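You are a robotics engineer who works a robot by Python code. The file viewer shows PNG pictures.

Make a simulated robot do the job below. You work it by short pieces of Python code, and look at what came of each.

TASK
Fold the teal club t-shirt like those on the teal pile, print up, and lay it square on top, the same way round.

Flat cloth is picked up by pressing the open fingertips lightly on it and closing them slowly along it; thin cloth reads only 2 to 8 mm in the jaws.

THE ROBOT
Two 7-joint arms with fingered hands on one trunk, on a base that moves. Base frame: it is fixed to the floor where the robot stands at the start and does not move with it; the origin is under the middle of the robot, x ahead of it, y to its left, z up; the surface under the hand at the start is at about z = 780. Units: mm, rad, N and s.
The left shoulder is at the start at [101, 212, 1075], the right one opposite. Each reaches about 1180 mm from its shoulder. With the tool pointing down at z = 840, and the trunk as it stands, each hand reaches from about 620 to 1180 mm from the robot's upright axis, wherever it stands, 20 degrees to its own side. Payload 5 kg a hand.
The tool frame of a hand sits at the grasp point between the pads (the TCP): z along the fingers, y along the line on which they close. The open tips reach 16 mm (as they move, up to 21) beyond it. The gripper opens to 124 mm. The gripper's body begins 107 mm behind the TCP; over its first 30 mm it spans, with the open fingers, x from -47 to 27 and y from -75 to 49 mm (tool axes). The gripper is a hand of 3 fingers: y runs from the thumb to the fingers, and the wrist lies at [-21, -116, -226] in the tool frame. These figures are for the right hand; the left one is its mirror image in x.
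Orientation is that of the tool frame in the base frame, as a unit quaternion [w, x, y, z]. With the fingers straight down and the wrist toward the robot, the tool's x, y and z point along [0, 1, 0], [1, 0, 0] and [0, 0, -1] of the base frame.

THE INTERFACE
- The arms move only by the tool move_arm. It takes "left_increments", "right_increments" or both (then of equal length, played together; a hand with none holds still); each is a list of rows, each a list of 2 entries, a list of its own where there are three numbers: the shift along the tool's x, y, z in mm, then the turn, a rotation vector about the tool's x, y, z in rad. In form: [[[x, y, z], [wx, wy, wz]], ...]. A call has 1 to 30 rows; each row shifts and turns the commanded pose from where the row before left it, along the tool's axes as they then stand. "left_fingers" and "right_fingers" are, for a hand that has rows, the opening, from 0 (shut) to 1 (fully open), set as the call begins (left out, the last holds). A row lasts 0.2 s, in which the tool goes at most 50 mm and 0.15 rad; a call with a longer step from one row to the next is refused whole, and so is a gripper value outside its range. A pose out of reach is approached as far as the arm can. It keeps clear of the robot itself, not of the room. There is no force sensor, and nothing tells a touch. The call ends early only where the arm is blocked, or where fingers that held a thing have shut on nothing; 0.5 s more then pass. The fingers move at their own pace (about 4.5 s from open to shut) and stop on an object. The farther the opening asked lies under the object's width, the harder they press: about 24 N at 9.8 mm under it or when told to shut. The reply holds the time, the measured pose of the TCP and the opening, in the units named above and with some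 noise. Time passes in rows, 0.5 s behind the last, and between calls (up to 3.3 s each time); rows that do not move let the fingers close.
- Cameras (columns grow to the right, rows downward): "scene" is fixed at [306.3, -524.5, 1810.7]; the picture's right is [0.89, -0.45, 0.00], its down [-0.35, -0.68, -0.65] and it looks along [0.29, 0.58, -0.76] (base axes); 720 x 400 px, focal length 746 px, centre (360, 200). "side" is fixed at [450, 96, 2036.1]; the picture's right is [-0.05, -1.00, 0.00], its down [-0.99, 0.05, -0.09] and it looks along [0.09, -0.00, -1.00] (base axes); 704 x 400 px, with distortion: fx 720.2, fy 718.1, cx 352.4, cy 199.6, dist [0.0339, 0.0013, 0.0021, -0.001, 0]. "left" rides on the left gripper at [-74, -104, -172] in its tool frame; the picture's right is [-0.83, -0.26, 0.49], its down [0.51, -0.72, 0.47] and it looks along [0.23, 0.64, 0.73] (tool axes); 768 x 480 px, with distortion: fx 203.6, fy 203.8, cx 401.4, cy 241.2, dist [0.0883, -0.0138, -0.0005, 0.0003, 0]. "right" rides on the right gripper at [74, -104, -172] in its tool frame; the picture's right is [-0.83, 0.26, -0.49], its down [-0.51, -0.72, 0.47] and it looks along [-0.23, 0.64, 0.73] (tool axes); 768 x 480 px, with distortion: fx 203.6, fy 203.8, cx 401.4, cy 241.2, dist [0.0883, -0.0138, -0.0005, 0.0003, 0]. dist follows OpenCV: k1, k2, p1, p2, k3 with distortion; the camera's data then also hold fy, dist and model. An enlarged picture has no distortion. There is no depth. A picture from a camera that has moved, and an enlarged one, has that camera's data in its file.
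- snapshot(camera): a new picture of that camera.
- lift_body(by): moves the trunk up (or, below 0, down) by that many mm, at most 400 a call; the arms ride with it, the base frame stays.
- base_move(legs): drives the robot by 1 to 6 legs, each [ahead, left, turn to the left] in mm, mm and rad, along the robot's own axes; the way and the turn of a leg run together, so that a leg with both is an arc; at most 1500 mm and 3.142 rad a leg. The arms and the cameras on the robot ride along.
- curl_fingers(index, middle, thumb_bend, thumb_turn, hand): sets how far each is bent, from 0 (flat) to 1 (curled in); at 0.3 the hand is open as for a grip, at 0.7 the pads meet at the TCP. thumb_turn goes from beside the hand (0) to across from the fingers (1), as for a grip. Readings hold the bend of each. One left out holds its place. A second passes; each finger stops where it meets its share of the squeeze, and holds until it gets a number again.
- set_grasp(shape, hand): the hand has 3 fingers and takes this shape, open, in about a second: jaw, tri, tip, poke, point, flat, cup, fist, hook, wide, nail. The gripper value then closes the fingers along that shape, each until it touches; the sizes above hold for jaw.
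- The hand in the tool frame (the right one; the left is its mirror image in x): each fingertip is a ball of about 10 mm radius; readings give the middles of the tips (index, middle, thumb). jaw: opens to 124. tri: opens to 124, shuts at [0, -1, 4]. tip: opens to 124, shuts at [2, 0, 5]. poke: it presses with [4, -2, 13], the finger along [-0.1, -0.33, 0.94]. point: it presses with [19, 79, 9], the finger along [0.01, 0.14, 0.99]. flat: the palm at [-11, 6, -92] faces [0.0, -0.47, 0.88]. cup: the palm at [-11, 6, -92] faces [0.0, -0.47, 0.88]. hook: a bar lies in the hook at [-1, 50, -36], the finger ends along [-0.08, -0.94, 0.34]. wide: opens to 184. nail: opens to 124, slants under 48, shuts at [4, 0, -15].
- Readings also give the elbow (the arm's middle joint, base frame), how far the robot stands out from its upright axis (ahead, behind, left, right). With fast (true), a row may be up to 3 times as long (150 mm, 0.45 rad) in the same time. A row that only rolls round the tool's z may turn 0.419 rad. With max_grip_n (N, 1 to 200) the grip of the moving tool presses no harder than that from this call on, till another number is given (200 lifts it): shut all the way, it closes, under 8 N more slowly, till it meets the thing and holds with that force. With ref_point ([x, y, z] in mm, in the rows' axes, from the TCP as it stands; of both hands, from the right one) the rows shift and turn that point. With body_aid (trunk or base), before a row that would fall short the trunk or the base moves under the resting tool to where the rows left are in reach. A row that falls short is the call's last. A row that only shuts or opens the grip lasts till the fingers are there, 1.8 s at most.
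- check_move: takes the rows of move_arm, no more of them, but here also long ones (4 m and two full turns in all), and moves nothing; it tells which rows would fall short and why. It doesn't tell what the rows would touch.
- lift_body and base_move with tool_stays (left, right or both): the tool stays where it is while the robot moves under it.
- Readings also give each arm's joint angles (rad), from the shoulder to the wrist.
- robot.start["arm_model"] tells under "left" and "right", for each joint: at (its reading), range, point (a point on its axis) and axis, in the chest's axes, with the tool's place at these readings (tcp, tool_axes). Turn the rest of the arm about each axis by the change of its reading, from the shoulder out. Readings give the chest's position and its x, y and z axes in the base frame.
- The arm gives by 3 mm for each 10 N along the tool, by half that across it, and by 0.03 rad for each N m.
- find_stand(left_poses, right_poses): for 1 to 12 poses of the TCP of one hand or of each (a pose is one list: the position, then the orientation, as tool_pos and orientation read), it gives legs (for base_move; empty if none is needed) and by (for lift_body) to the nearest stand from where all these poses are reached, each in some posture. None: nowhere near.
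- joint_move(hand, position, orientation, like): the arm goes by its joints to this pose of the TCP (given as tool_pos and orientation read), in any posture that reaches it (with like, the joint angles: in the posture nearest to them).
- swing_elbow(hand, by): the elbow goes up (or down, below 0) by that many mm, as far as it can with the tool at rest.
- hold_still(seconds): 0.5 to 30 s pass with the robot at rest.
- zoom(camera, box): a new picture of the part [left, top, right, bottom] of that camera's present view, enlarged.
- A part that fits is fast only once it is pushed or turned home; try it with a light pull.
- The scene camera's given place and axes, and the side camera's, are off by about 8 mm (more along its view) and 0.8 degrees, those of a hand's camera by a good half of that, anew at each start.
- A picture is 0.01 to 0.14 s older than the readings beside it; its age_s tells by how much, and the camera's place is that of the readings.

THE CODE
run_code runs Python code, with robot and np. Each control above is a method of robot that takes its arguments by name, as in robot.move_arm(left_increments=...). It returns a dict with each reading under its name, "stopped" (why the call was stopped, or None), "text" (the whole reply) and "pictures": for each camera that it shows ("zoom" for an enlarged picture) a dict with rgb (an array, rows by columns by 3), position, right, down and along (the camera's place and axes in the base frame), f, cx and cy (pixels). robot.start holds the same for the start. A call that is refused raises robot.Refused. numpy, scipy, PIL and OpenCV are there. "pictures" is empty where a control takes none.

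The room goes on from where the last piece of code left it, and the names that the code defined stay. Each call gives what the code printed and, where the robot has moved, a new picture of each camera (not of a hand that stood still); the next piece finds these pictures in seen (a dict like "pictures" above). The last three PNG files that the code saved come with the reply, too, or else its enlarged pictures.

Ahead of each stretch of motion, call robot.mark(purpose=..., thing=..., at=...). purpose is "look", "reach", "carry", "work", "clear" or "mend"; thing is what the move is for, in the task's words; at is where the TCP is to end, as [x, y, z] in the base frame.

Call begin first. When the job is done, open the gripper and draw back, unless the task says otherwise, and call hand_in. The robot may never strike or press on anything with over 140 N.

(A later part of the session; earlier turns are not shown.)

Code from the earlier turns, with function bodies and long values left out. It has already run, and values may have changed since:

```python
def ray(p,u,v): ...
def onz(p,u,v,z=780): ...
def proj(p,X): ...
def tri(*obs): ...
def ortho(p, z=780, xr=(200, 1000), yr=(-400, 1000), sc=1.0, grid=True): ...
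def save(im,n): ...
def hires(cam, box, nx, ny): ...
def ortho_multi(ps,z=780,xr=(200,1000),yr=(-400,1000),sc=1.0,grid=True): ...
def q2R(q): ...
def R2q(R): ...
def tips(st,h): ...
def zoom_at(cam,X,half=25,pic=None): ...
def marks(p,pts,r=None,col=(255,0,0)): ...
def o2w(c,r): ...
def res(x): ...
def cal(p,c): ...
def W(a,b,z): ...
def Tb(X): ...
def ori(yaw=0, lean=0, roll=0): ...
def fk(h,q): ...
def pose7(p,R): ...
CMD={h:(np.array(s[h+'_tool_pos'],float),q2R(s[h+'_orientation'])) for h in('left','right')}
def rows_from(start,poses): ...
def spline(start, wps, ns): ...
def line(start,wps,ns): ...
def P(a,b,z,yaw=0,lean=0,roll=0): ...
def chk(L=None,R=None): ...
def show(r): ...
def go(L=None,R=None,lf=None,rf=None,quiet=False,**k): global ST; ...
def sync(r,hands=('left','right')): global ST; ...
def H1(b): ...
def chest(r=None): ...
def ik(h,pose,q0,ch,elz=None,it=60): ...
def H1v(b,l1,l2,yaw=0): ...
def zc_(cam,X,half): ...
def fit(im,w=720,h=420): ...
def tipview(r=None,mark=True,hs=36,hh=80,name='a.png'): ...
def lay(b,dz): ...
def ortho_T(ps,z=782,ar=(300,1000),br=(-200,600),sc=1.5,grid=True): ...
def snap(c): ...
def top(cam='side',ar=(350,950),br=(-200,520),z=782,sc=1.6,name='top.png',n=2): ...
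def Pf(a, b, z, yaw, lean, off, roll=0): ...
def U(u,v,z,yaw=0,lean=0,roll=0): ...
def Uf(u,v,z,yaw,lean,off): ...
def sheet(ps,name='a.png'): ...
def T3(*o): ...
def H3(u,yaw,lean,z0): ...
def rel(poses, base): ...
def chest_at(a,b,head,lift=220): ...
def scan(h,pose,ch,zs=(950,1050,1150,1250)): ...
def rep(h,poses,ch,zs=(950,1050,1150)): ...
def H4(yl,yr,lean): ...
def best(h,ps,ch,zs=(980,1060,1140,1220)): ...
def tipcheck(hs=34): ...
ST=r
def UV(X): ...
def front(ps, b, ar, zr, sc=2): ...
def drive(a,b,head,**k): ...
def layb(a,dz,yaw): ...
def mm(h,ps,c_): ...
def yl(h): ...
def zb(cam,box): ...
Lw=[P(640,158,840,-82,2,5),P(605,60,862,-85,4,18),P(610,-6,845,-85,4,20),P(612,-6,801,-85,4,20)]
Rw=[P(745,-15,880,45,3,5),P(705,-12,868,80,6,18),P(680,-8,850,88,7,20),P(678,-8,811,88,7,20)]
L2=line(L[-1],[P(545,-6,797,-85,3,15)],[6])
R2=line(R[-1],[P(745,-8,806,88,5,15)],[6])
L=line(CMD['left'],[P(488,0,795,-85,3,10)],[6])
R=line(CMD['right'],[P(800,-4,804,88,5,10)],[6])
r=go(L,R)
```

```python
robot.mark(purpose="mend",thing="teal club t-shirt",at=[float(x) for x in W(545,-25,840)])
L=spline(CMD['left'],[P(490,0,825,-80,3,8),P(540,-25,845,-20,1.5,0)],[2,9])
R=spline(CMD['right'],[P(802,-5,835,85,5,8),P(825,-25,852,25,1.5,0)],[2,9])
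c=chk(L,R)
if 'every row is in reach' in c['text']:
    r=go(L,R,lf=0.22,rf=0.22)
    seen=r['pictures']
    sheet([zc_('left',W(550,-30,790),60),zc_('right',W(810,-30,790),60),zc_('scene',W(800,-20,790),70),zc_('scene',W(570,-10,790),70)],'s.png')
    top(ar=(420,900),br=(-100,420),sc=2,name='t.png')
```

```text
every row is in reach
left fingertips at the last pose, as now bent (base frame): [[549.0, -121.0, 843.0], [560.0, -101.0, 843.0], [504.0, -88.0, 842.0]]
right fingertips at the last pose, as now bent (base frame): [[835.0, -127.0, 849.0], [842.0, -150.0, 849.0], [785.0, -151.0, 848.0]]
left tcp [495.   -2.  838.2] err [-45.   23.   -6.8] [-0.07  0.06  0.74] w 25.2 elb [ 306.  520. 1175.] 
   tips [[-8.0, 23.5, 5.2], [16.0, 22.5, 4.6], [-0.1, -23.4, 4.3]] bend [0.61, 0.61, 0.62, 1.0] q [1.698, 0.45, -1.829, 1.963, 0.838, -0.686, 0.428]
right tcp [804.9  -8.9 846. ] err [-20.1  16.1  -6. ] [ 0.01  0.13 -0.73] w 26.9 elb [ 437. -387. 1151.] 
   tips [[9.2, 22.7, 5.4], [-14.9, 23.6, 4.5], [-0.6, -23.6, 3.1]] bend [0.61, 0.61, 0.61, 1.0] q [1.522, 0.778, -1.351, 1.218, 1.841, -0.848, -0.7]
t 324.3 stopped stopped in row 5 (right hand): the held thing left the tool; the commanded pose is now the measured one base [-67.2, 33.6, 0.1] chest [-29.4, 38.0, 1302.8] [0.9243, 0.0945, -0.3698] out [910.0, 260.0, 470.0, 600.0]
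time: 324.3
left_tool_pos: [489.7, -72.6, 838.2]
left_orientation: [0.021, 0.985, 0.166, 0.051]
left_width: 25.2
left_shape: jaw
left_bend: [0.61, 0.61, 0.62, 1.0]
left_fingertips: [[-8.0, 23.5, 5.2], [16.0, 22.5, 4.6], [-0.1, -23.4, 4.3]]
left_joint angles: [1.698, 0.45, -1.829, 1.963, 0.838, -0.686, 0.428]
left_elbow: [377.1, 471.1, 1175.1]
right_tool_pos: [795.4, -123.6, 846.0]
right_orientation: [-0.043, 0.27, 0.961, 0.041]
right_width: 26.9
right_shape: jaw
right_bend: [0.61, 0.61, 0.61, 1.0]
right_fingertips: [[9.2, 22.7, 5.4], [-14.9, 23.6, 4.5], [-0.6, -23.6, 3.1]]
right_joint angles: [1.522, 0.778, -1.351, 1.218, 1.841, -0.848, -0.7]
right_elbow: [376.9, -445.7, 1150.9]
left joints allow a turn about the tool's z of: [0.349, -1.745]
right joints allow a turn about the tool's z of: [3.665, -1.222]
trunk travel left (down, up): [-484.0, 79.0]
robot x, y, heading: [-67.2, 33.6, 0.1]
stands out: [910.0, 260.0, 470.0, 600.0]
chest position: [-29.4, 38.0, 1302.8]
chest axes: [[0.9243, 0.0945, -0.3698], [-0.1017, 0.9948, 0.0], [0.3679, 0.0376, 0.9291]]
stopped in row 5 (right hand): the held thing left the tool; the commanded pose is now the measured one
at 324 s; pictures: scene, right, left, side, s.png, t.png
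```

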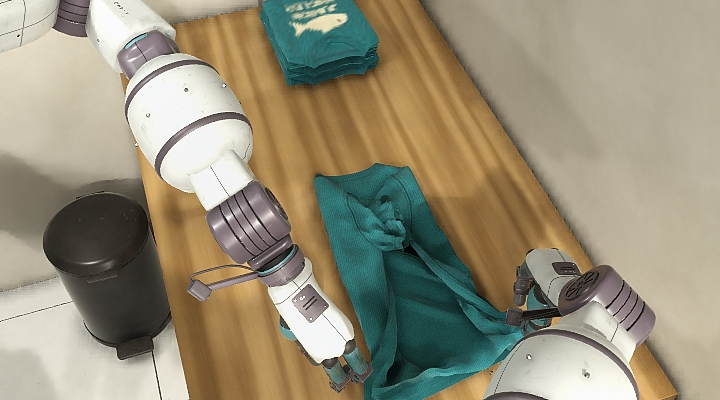

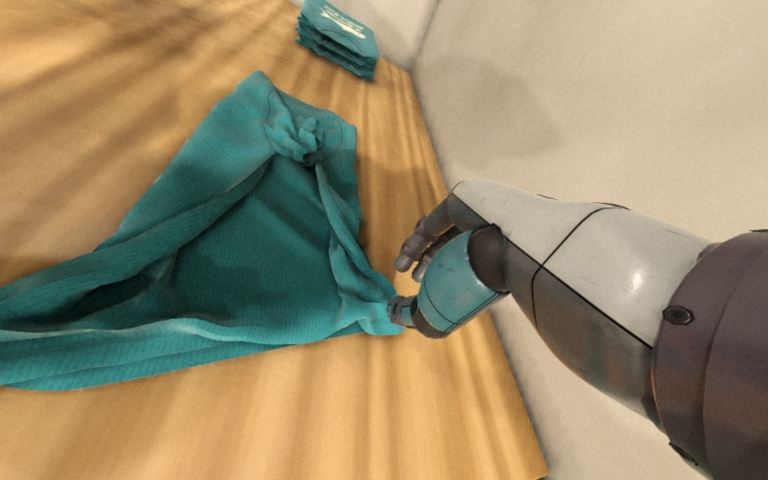

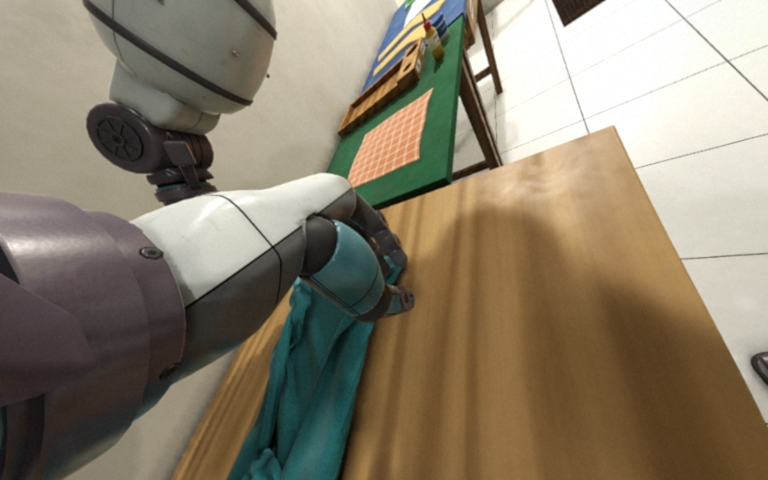

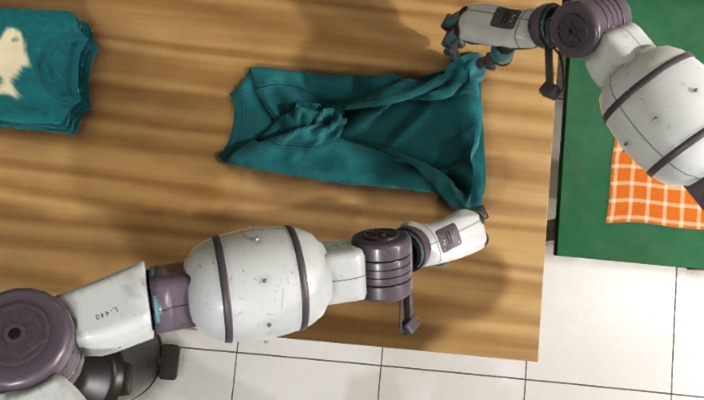

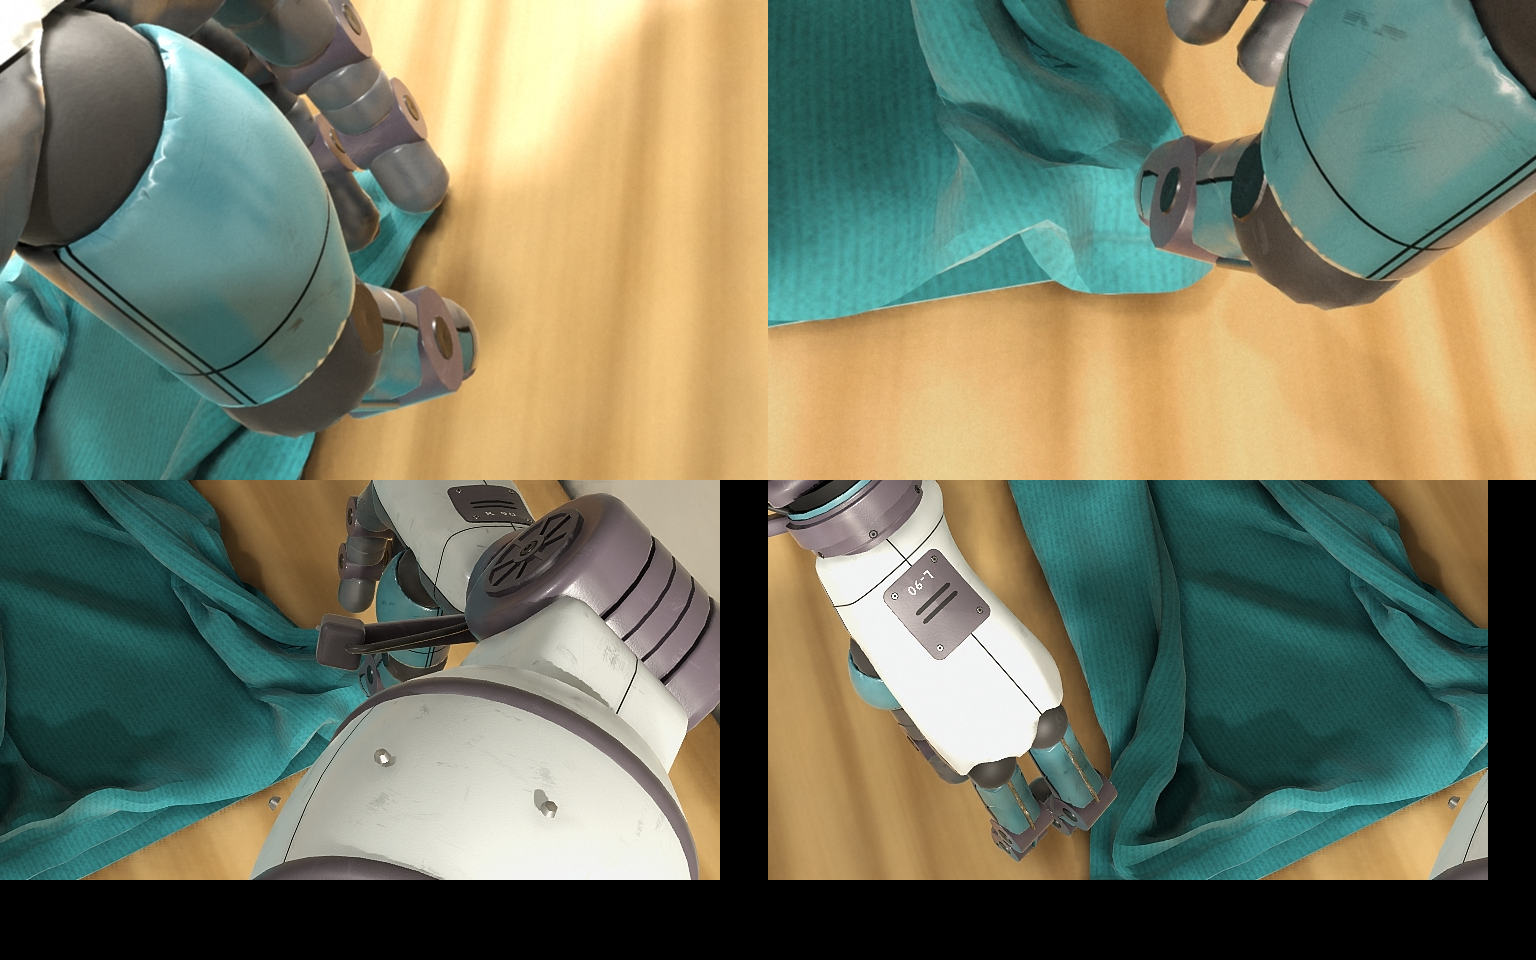

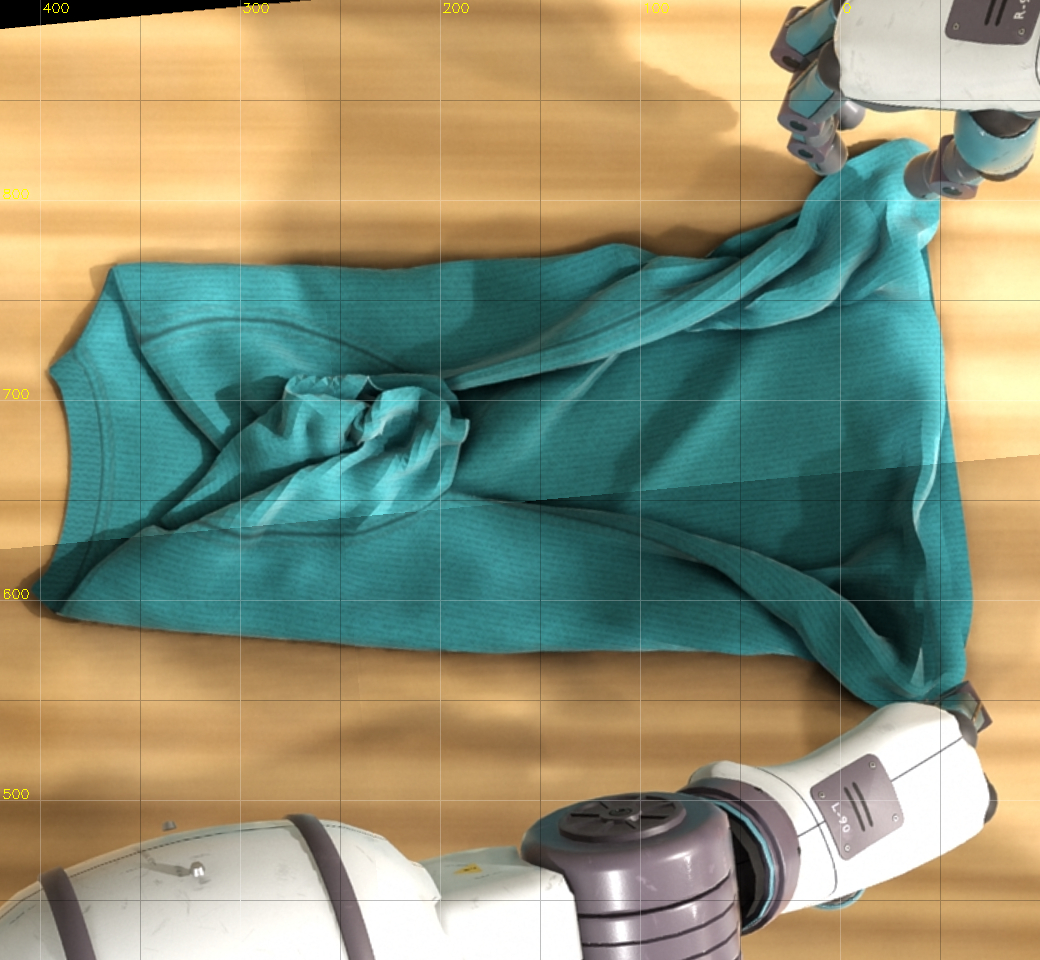

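```python
print(Tb(CMD['left'][0]),Tb(CMD['right'][0]))
sync(ST)
robot.mark(purpose="mend",thing="teal club t-shirt",at=[float(x) for x in W(556,-38,790)])
L=spline(CMD['left'],[P(550,-35,835,-20,1.5),P(556,-38,808,-20,1.5),P(556,-38,790,-20,1.5)],[7,2,2])
R=spline(CMD['right'],[P(795,-24,842,25,1.5),P(792,-26,816,25,1.5),P(792,-26,799,25,1.5)],[7,2,2])
c=chk(L,R)
if 'every row is in reach' in c['text']:
    r=go(L,R,lf=0.22,rf=0.22)
    seen=r['pictures']
    sheet([zc_('left',W(550,-35,790),50),zc_('right',W(795,-28,790),50),zc_('scene',W(560,-20,790),60)],'s.png')
```

```text
[540. -25. 845.] [825. -25. 852.]
every row is in reach
left fingertips at the last pose, as now bent (base frame): [[562.0, -135.0, 785.0], [573.0, -114.0, 785.0], [524.0, -106.0, 785.0]]
right fingertips at the last pose, as now bent (base frame): [[800.0, -123.0, 795.0], [808.0, -146.0, 795.0], [757.0, -146.0, 795.0]]
left tcp [556.1 -38.2 794.2] err [ 0.1 -0.2  4.2] [-0. -0.  0.] w 26.2 elb [ 308.  440. 1072.] 
   tips [[-8.0, 23.5, 5.2], [16.0, 22.5, 4.6], [0.0, -23.5, 2.7]] bend [0.61, 0.61, 0.62, 1.0] q [1.456, 0.284, -1.644, 1.803, 0.461, -1.133, 1.126]
right tcp [792.2 -25.9 801.4] err [0.2 0.1 2.4] [-0.  0. -0.] w 27.6 elb [ 419. -420. 1156.] 
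   tips [[9.2, 22.7, 5.4], [-15.3, 22.7, 4.8], [-0.6, -23.6, 3.1]] bend [0.61, 0.61, 0.61, 1.0] q [1.522, 0.855, -1.524, 1.527, 0.827, -0.737, 0.773]
t 327.0 stopped None base [-67.2, 33.6, 0.1] chest [-30.3, 38.4, 1303.3] [0.925, 0.0944, -0.3681] out [900.0, 260.0, 380.0, 630.0]
at 327 s; pictures: scene, right, left, side, s.png
```

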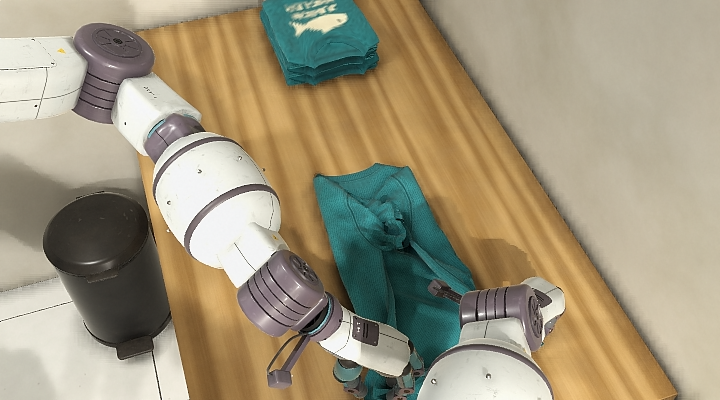

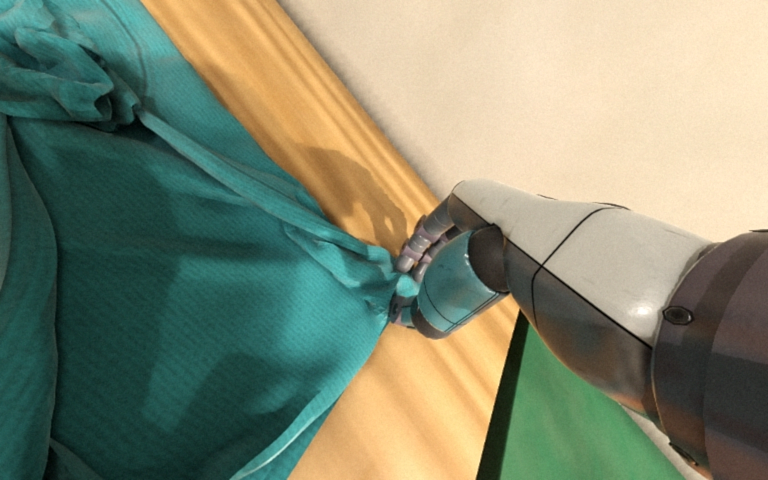

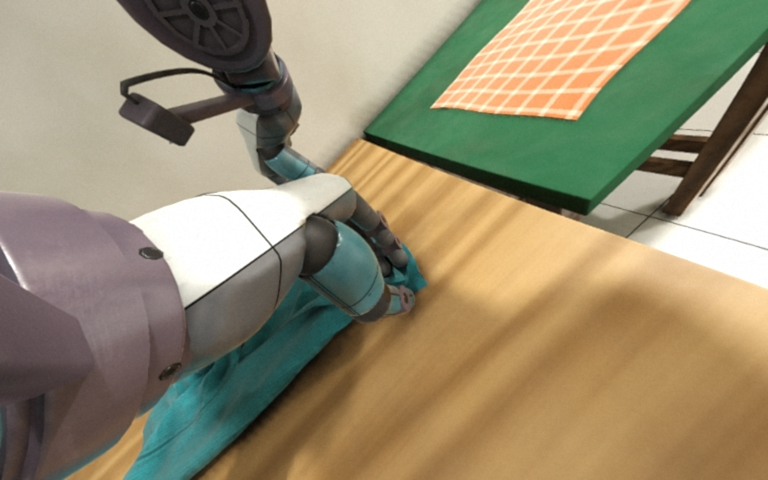

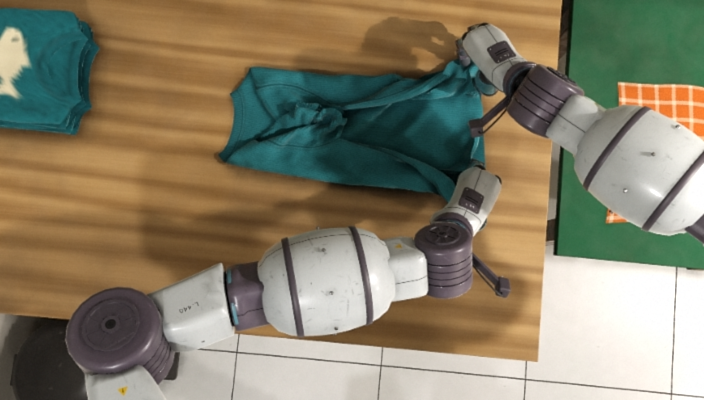

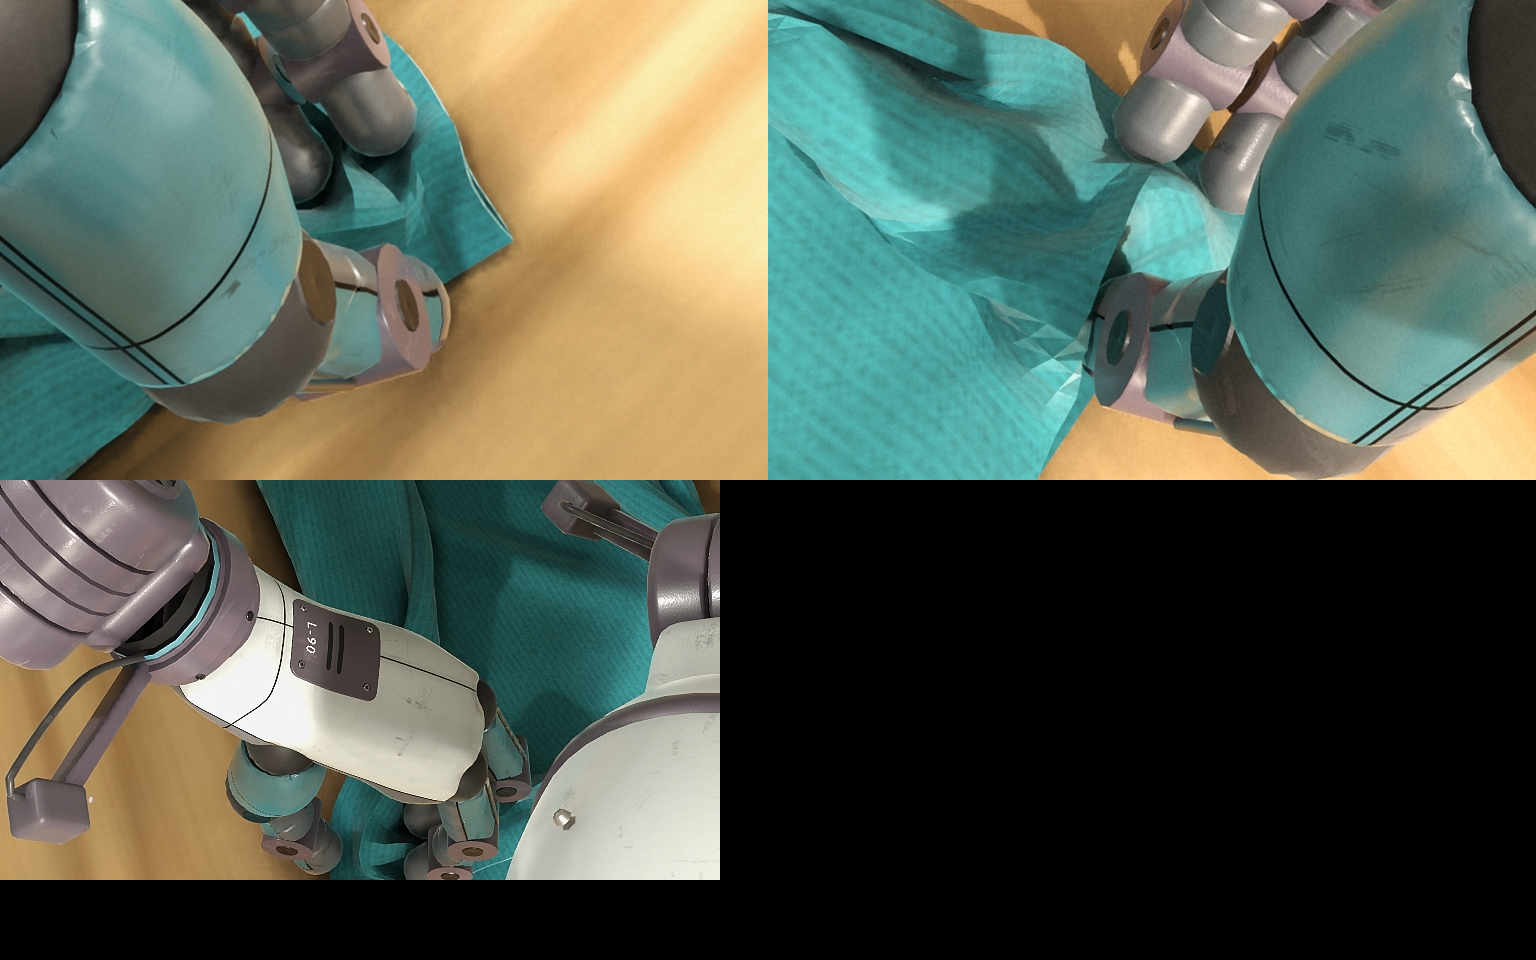

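```python
robot.mark(purpose="mend",thing="teal club t-shirt",at=[float(x) for x in W(528,-42,852)])
L=[CMD['left']]*8; R=[CMD['right']]*8
r=go(L,R,lf=0.0,rf=0.0,quiet=True)
L=spline(CMD['left'],[P(552,-38,815,-20,1.5),P(528,-42,852,-20,1.5)],[2,3])
R=spline(CMD['right'],[P(792,-27,824,25,1.5),P(795,-34,864,25,1.5)],[2,3])
r=go(L,R)
if r['stopped']: sync(r)
seen=r['pictures']
sheet([zc_('left',W(528,-42,835),60),zc_('right',W(790,-30,835),70),zc_('left',W(740,-35,830),100),zc_('right',W(660,-10,810),130)],'s.png')
```

```text
left tcp [528.4 -41.4 852.1] err [0.4 0.6 0.1] [-0.  0.  0.] w 0.0 elb [ 315.  451. 1093.] 
   tips [[-10.1, 4.8, 5.1], [16.1, 2.4, 3.7], [0.2, -12.1, 4.0]] bend [0.69, 0.72, 0.7, 1.0] q [1.504, 0.302, -1.613, 1.939, 0.501, -1.248, 1.155]
right tcp [794.7 -33.8 864. ] err [-0.3  0.2  0. ] [-0.  0. -0.] w 0.0 elb [ 416. -436. 1183.] 
   tips [[9.2, 6.5, 5.1], [-15.1, 3.0, 3.5], [1.1, -13.1, 4.4]] bend [0.7, 0.71, 0.69, 1.0] q [1.587, 0.902, -1.496, 1.597, 0.904, -0.812, 0.728]
t 331.7 stopped None base [-67.3, 33.6, 0.1] chest [-29.2, 38.2, 1303.3] [0.9245, 0.0945, -0.3693] out [880.0, 260.0, 390.0, 650.0]
at 332 s; pictures: scene, right, left, side, s.png
```

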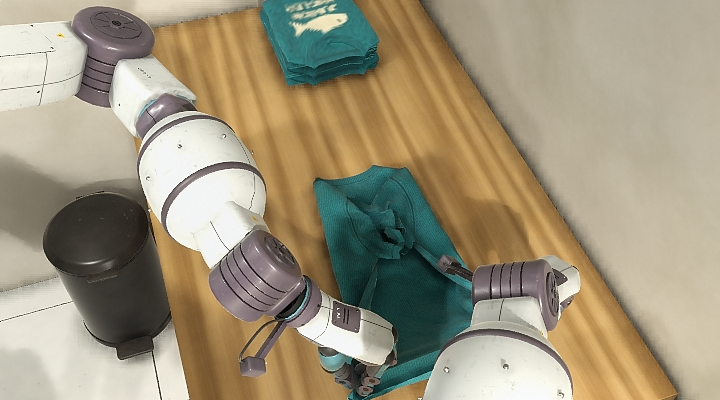

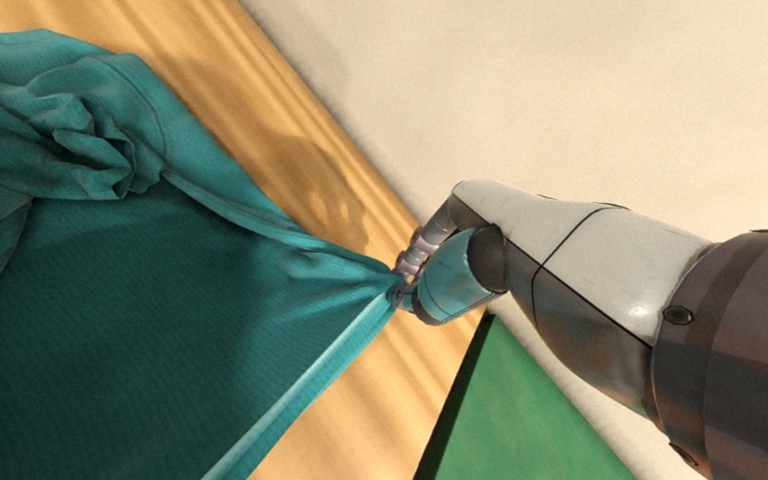

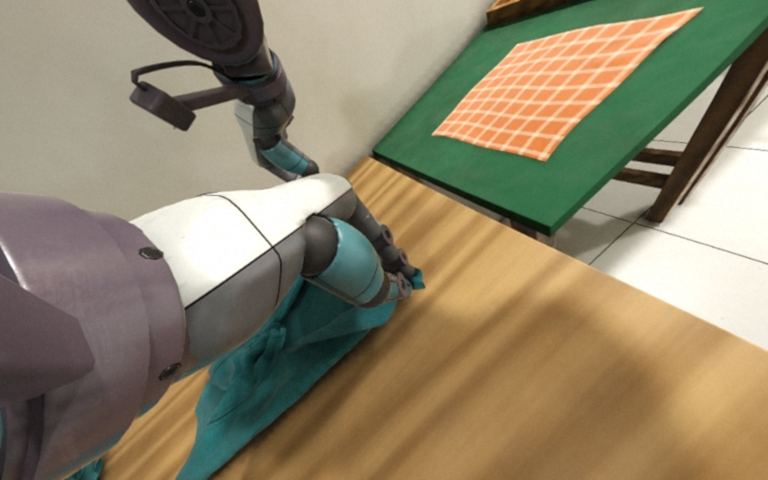

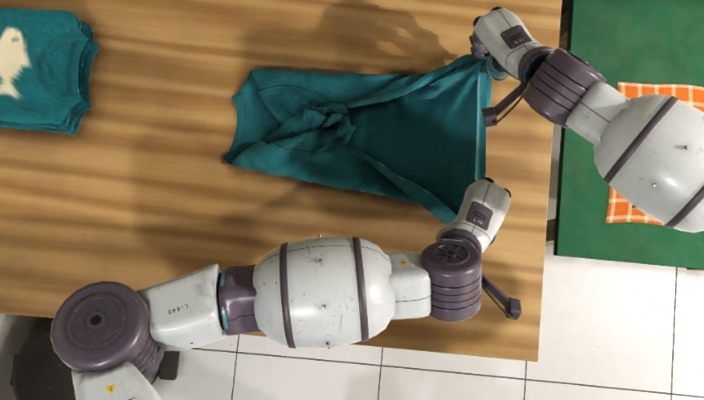

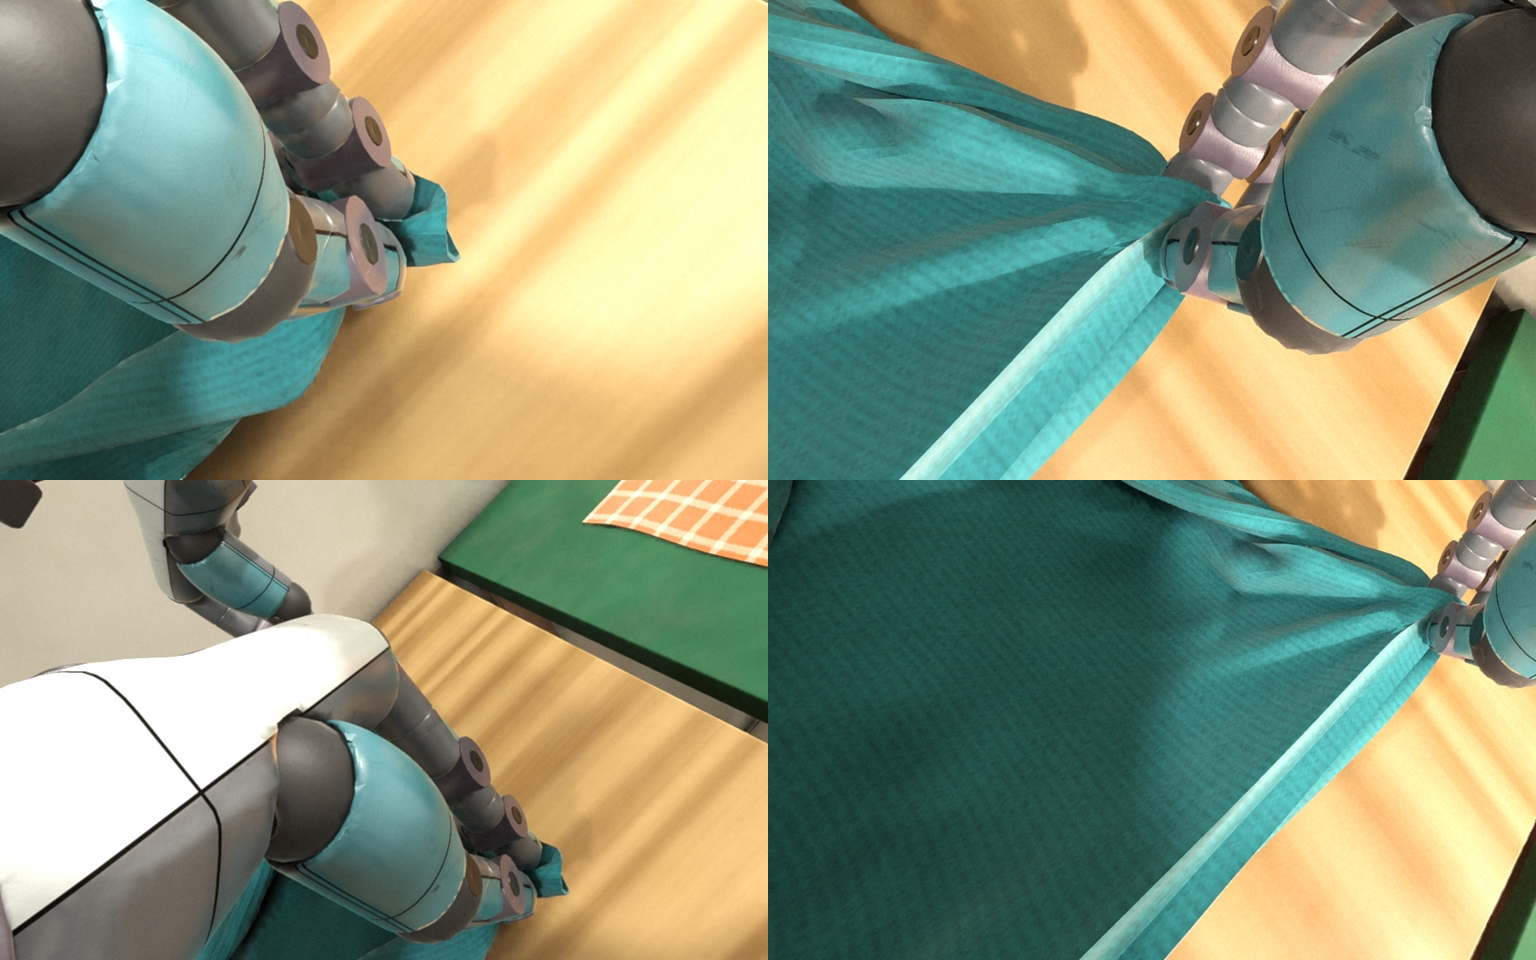

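```python
robot.mark(purpose="mend",thing="teal club t-shirt",at=[float(x) for x in W(506,-47,797)])
L=spline(CMD['left'],[P(522,-46,825,-20,1.5),P(506,-47,797,-20,1.5)],[2,3])
R=spline(CMD['right'],[P(789,-39,836,25,1.5),P(772,-40,808,25,1.5)],[2,3])
r=go(L,R,quiet=True)
R=spline(CMD['right'],[P(772,-40,808,25,1.5),P(776,-39,830,25,1.5),P(785,-35,856,25,1.5)],[5,2,2])
r=go(None,R,rf=0.26)
if r['stopped']: sync(r)
seen=r['pictures']
sheet([zc_('right',W(775,-30,795),60),zc_('side',W(770,-10,795),60),zc_('scene',W(770,-10,795),70),zc_('right',W(680,60,800),130)],'s.png')
top(ar=(420,900),br=(-100,420),sc=2,name='t.png')
```

```text
left tcp [506.  -46.8 797.4] err [0.  0.2 0.4] [-0. -0.  0.] w 0.0 elb [ 300.  445. 1061.] 
   tips [[-10.1, 4.8, 5.1], [16.1, 2.4, 3.7], [0.2, -12.1, 4.0]] bend [0.69, 0.72, 0.7, 1.0] q [1.431, 0.298, -1.665, 1.918, 0.4, -1.218, 1.192]
right tcp [785.6 -34.7 855.5] err [ 0.6  0.3 -0.5] [-0.  0. -0.] w 33.4 elb [ 412. -441. 1178.] 
   tips [[8.7, 25.4, 5.3], [-15.4, 26.9, 5.8], [0.2, -27.2, 3.3]] bend [0.59, 0.6, 0.59, 1.0] q [1.567, 0.913, -1.491, 1.618, 0.876, -0.812, 0.747]
t 336.8 stopped None base [-67.2, 33.6, 0.1] chest [-28.6, 38.3, 1303.0] [0.9242, 0.0944, -0.37] out [890.0, 260.0, 390.0, 650.0]
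at 337 s; pictures: scene, right, left, side, s.png, t.png
```

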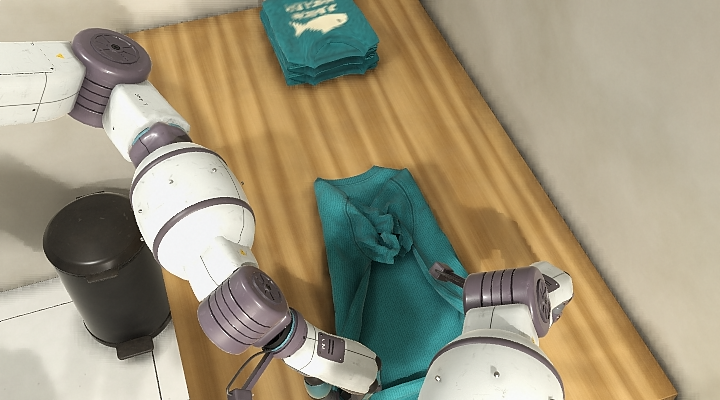

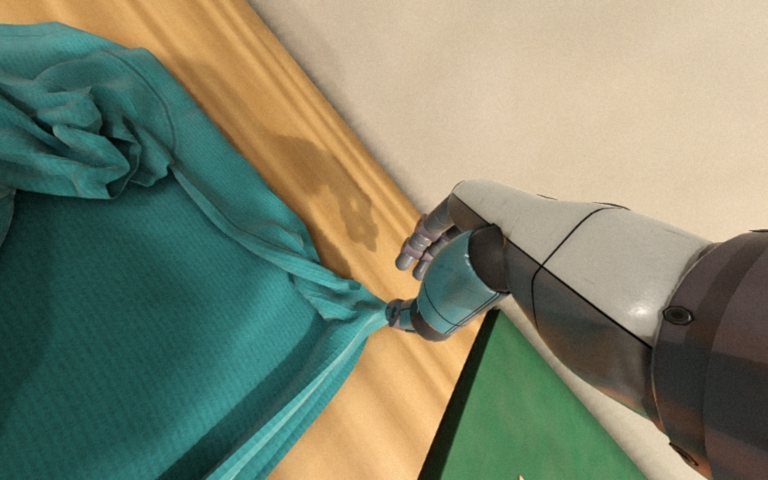

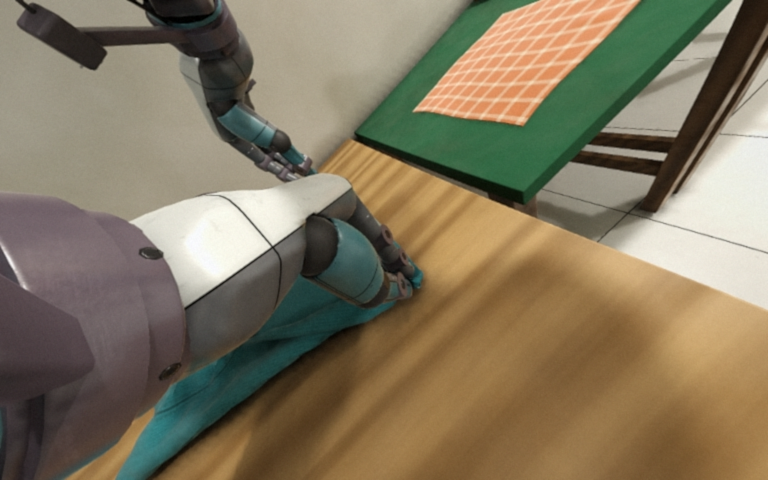

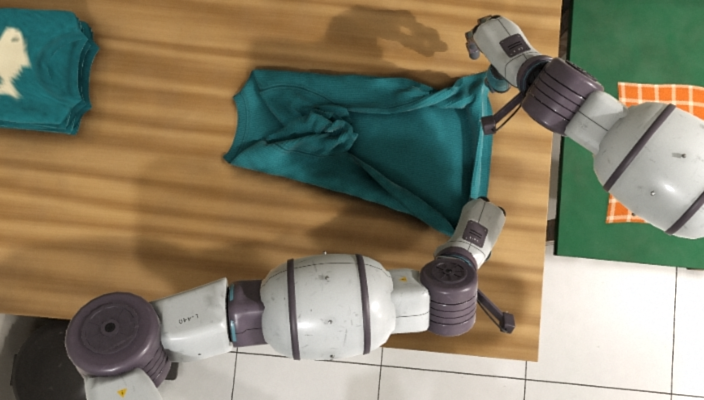

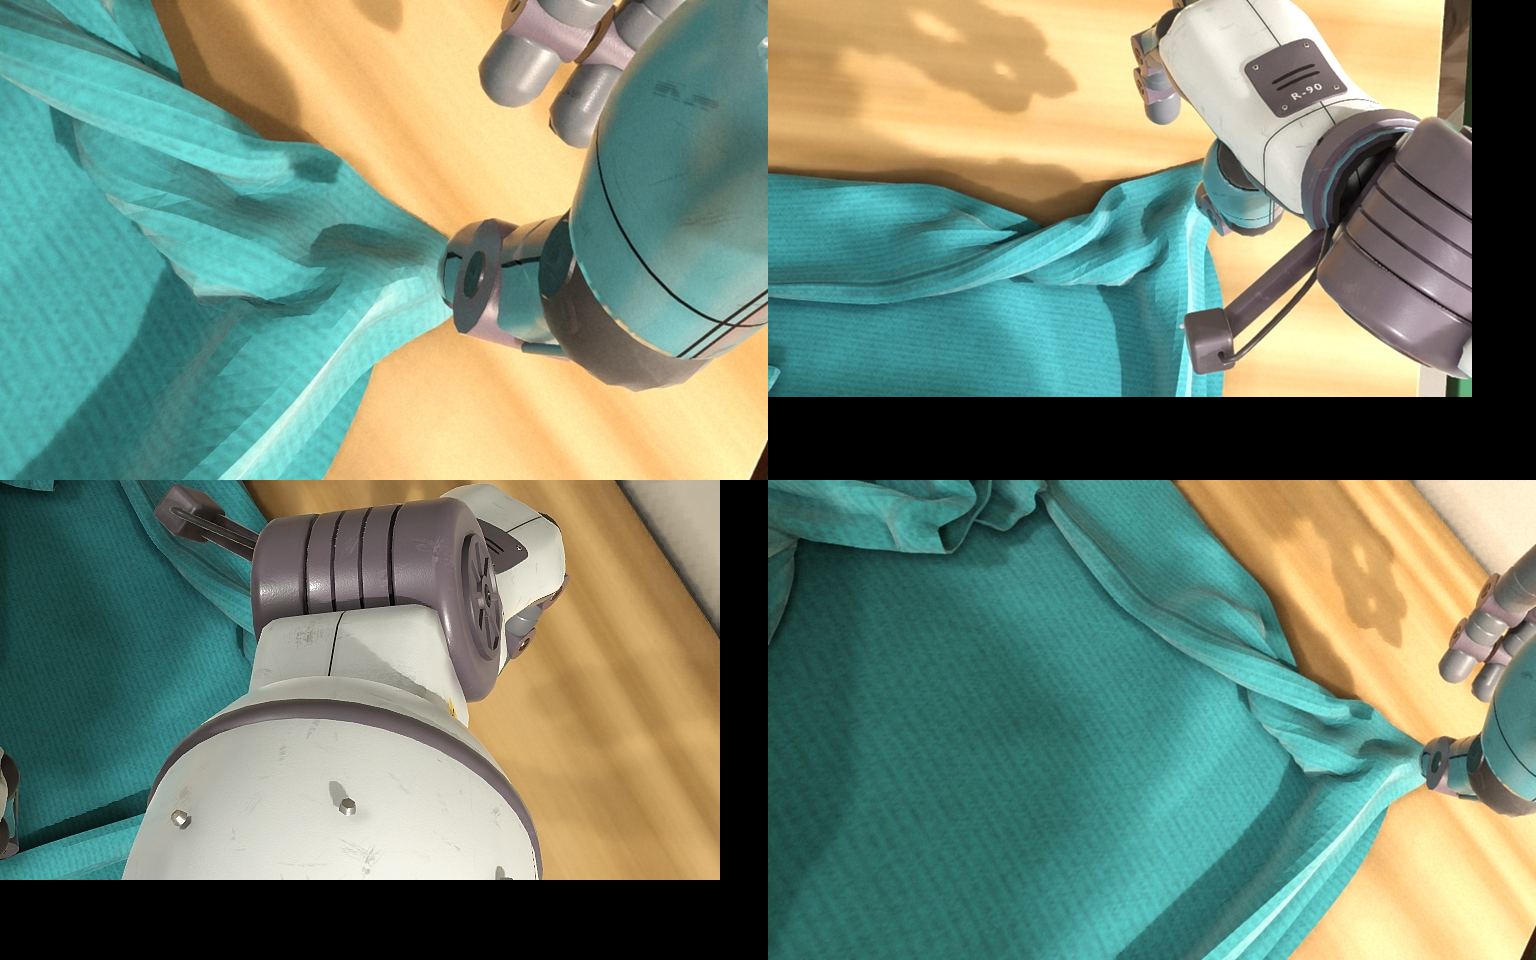

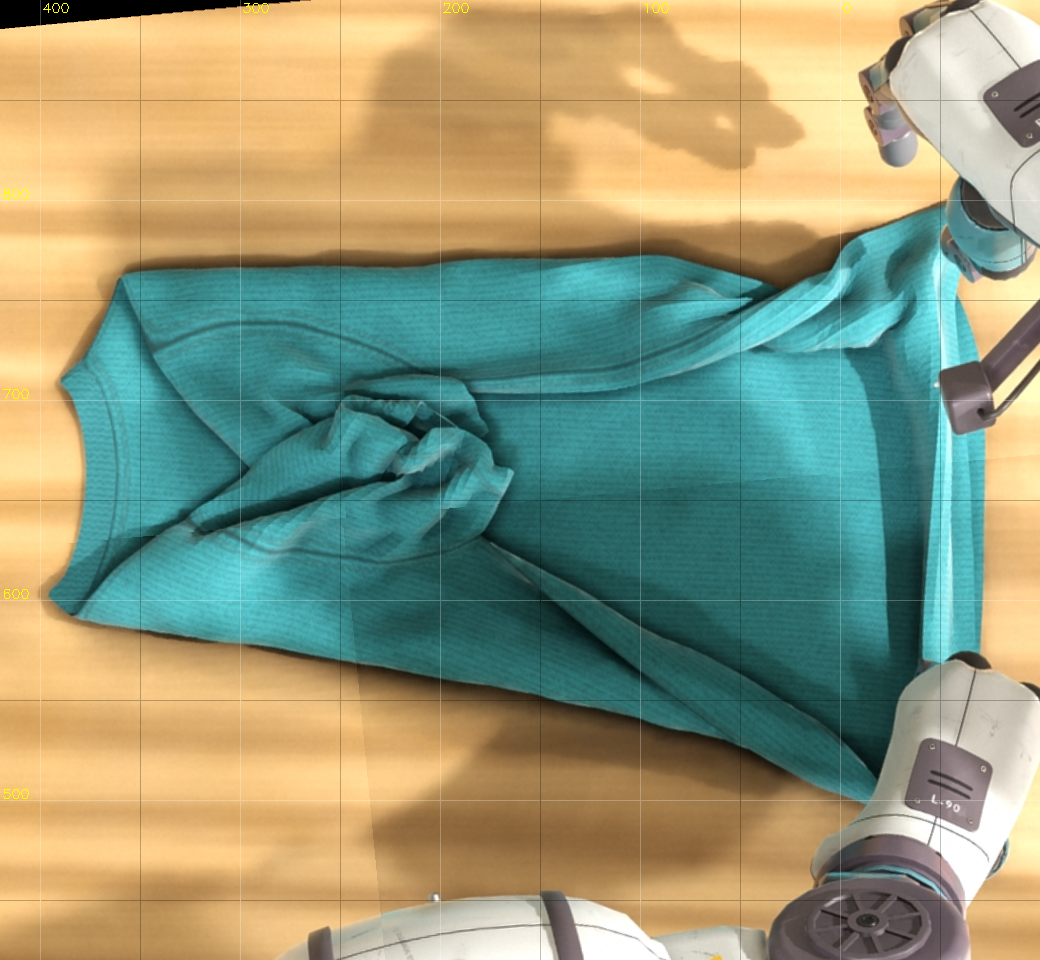

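```python
robot.mark(purpose="work",thing="teal club t-shirt",at=[float(x) for x in W(575,-50,812)])
L=spline(CMD['left'],[P(509,-47,810,-20,1.5),P(521,-48,826,-16,0),P(545,-49,836,-10,-3),P(566,-50,826,-8,-5),P(575,-50,812,-8,-6)],[2,2,3,3,3])
R=spline(CMD['right'],[P(835,-10,872,55,1.5)],[7]); R+= [R[-1]]*(len(L)-len(R))
c=chk(L,R)
if 'every row is in reach' in c['text']:
    r=go(L,R)
    if r['stopped']: sync(r)
    seen=r['pictures']
    sheet([zc_('right',W(775,-30,795),60),zc_('side',W(770,-10,795),60),zc_('left',W(570,-40,795),60),zc_('right',W(600,-20,800),90)],'s.png')
    top(ar=(420,900),br=(-100,420),sc=2,name='t.png')
```

```text
every row is in reach
left fingertips at the last pose, as now bent (base frame): [[564.0, -142.0, 805.0], [568.0, -117.0, 808.0], [551.0, -128.0, 809.0]]
right fingertips at the last pose, as now bent (base frame): [[836.0, -104.0, 868.0], [854.0, -120.0, 868.0], [806.0, -149.0, 868.0]]
left tcp [575.2 -49.5 812.1] err [0.2 0.5 0.1] [-0.  0. -0.] w 0.0 elb [ 331.  397. 1075.] 
   tips [[-10.1, 4.8, 5.1], [16.1, 2.4, 3.7], [0.2, -12.1, 4.0]] bend [0.69, 0.72, 0.7, 1.0] q [1.47, 0.185, -1.571, 1.707, 0.585, -1.335, 1.211]
right tcp [835.9  -9.5 871.7] err [ 0.9  0.5 -0.3] [-0. -0. -0.] w 33.4 elb [ 445. -393. 1185.] 
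   tips [[8.7, 25.4, 5.3], [-15.4, 26.9, 5.8], [0.2, -27.2, 3.3]] bend [0.59, 0.6, 0.59, 1.0] q [1.628, 0.798, -1.477, 1.304, 1.58, -0.726, -0.307]
t 340.1 stopped None base [-67.1, 33.6, 0.1] chest [-28.4, 38.3, 1302.7] [0.924, 0.0944, -0.3707] out [940.0, 260.0, 330.0, 610.0]
at 340 s; pictures: scene, right, left, side, s.png, t.png
```

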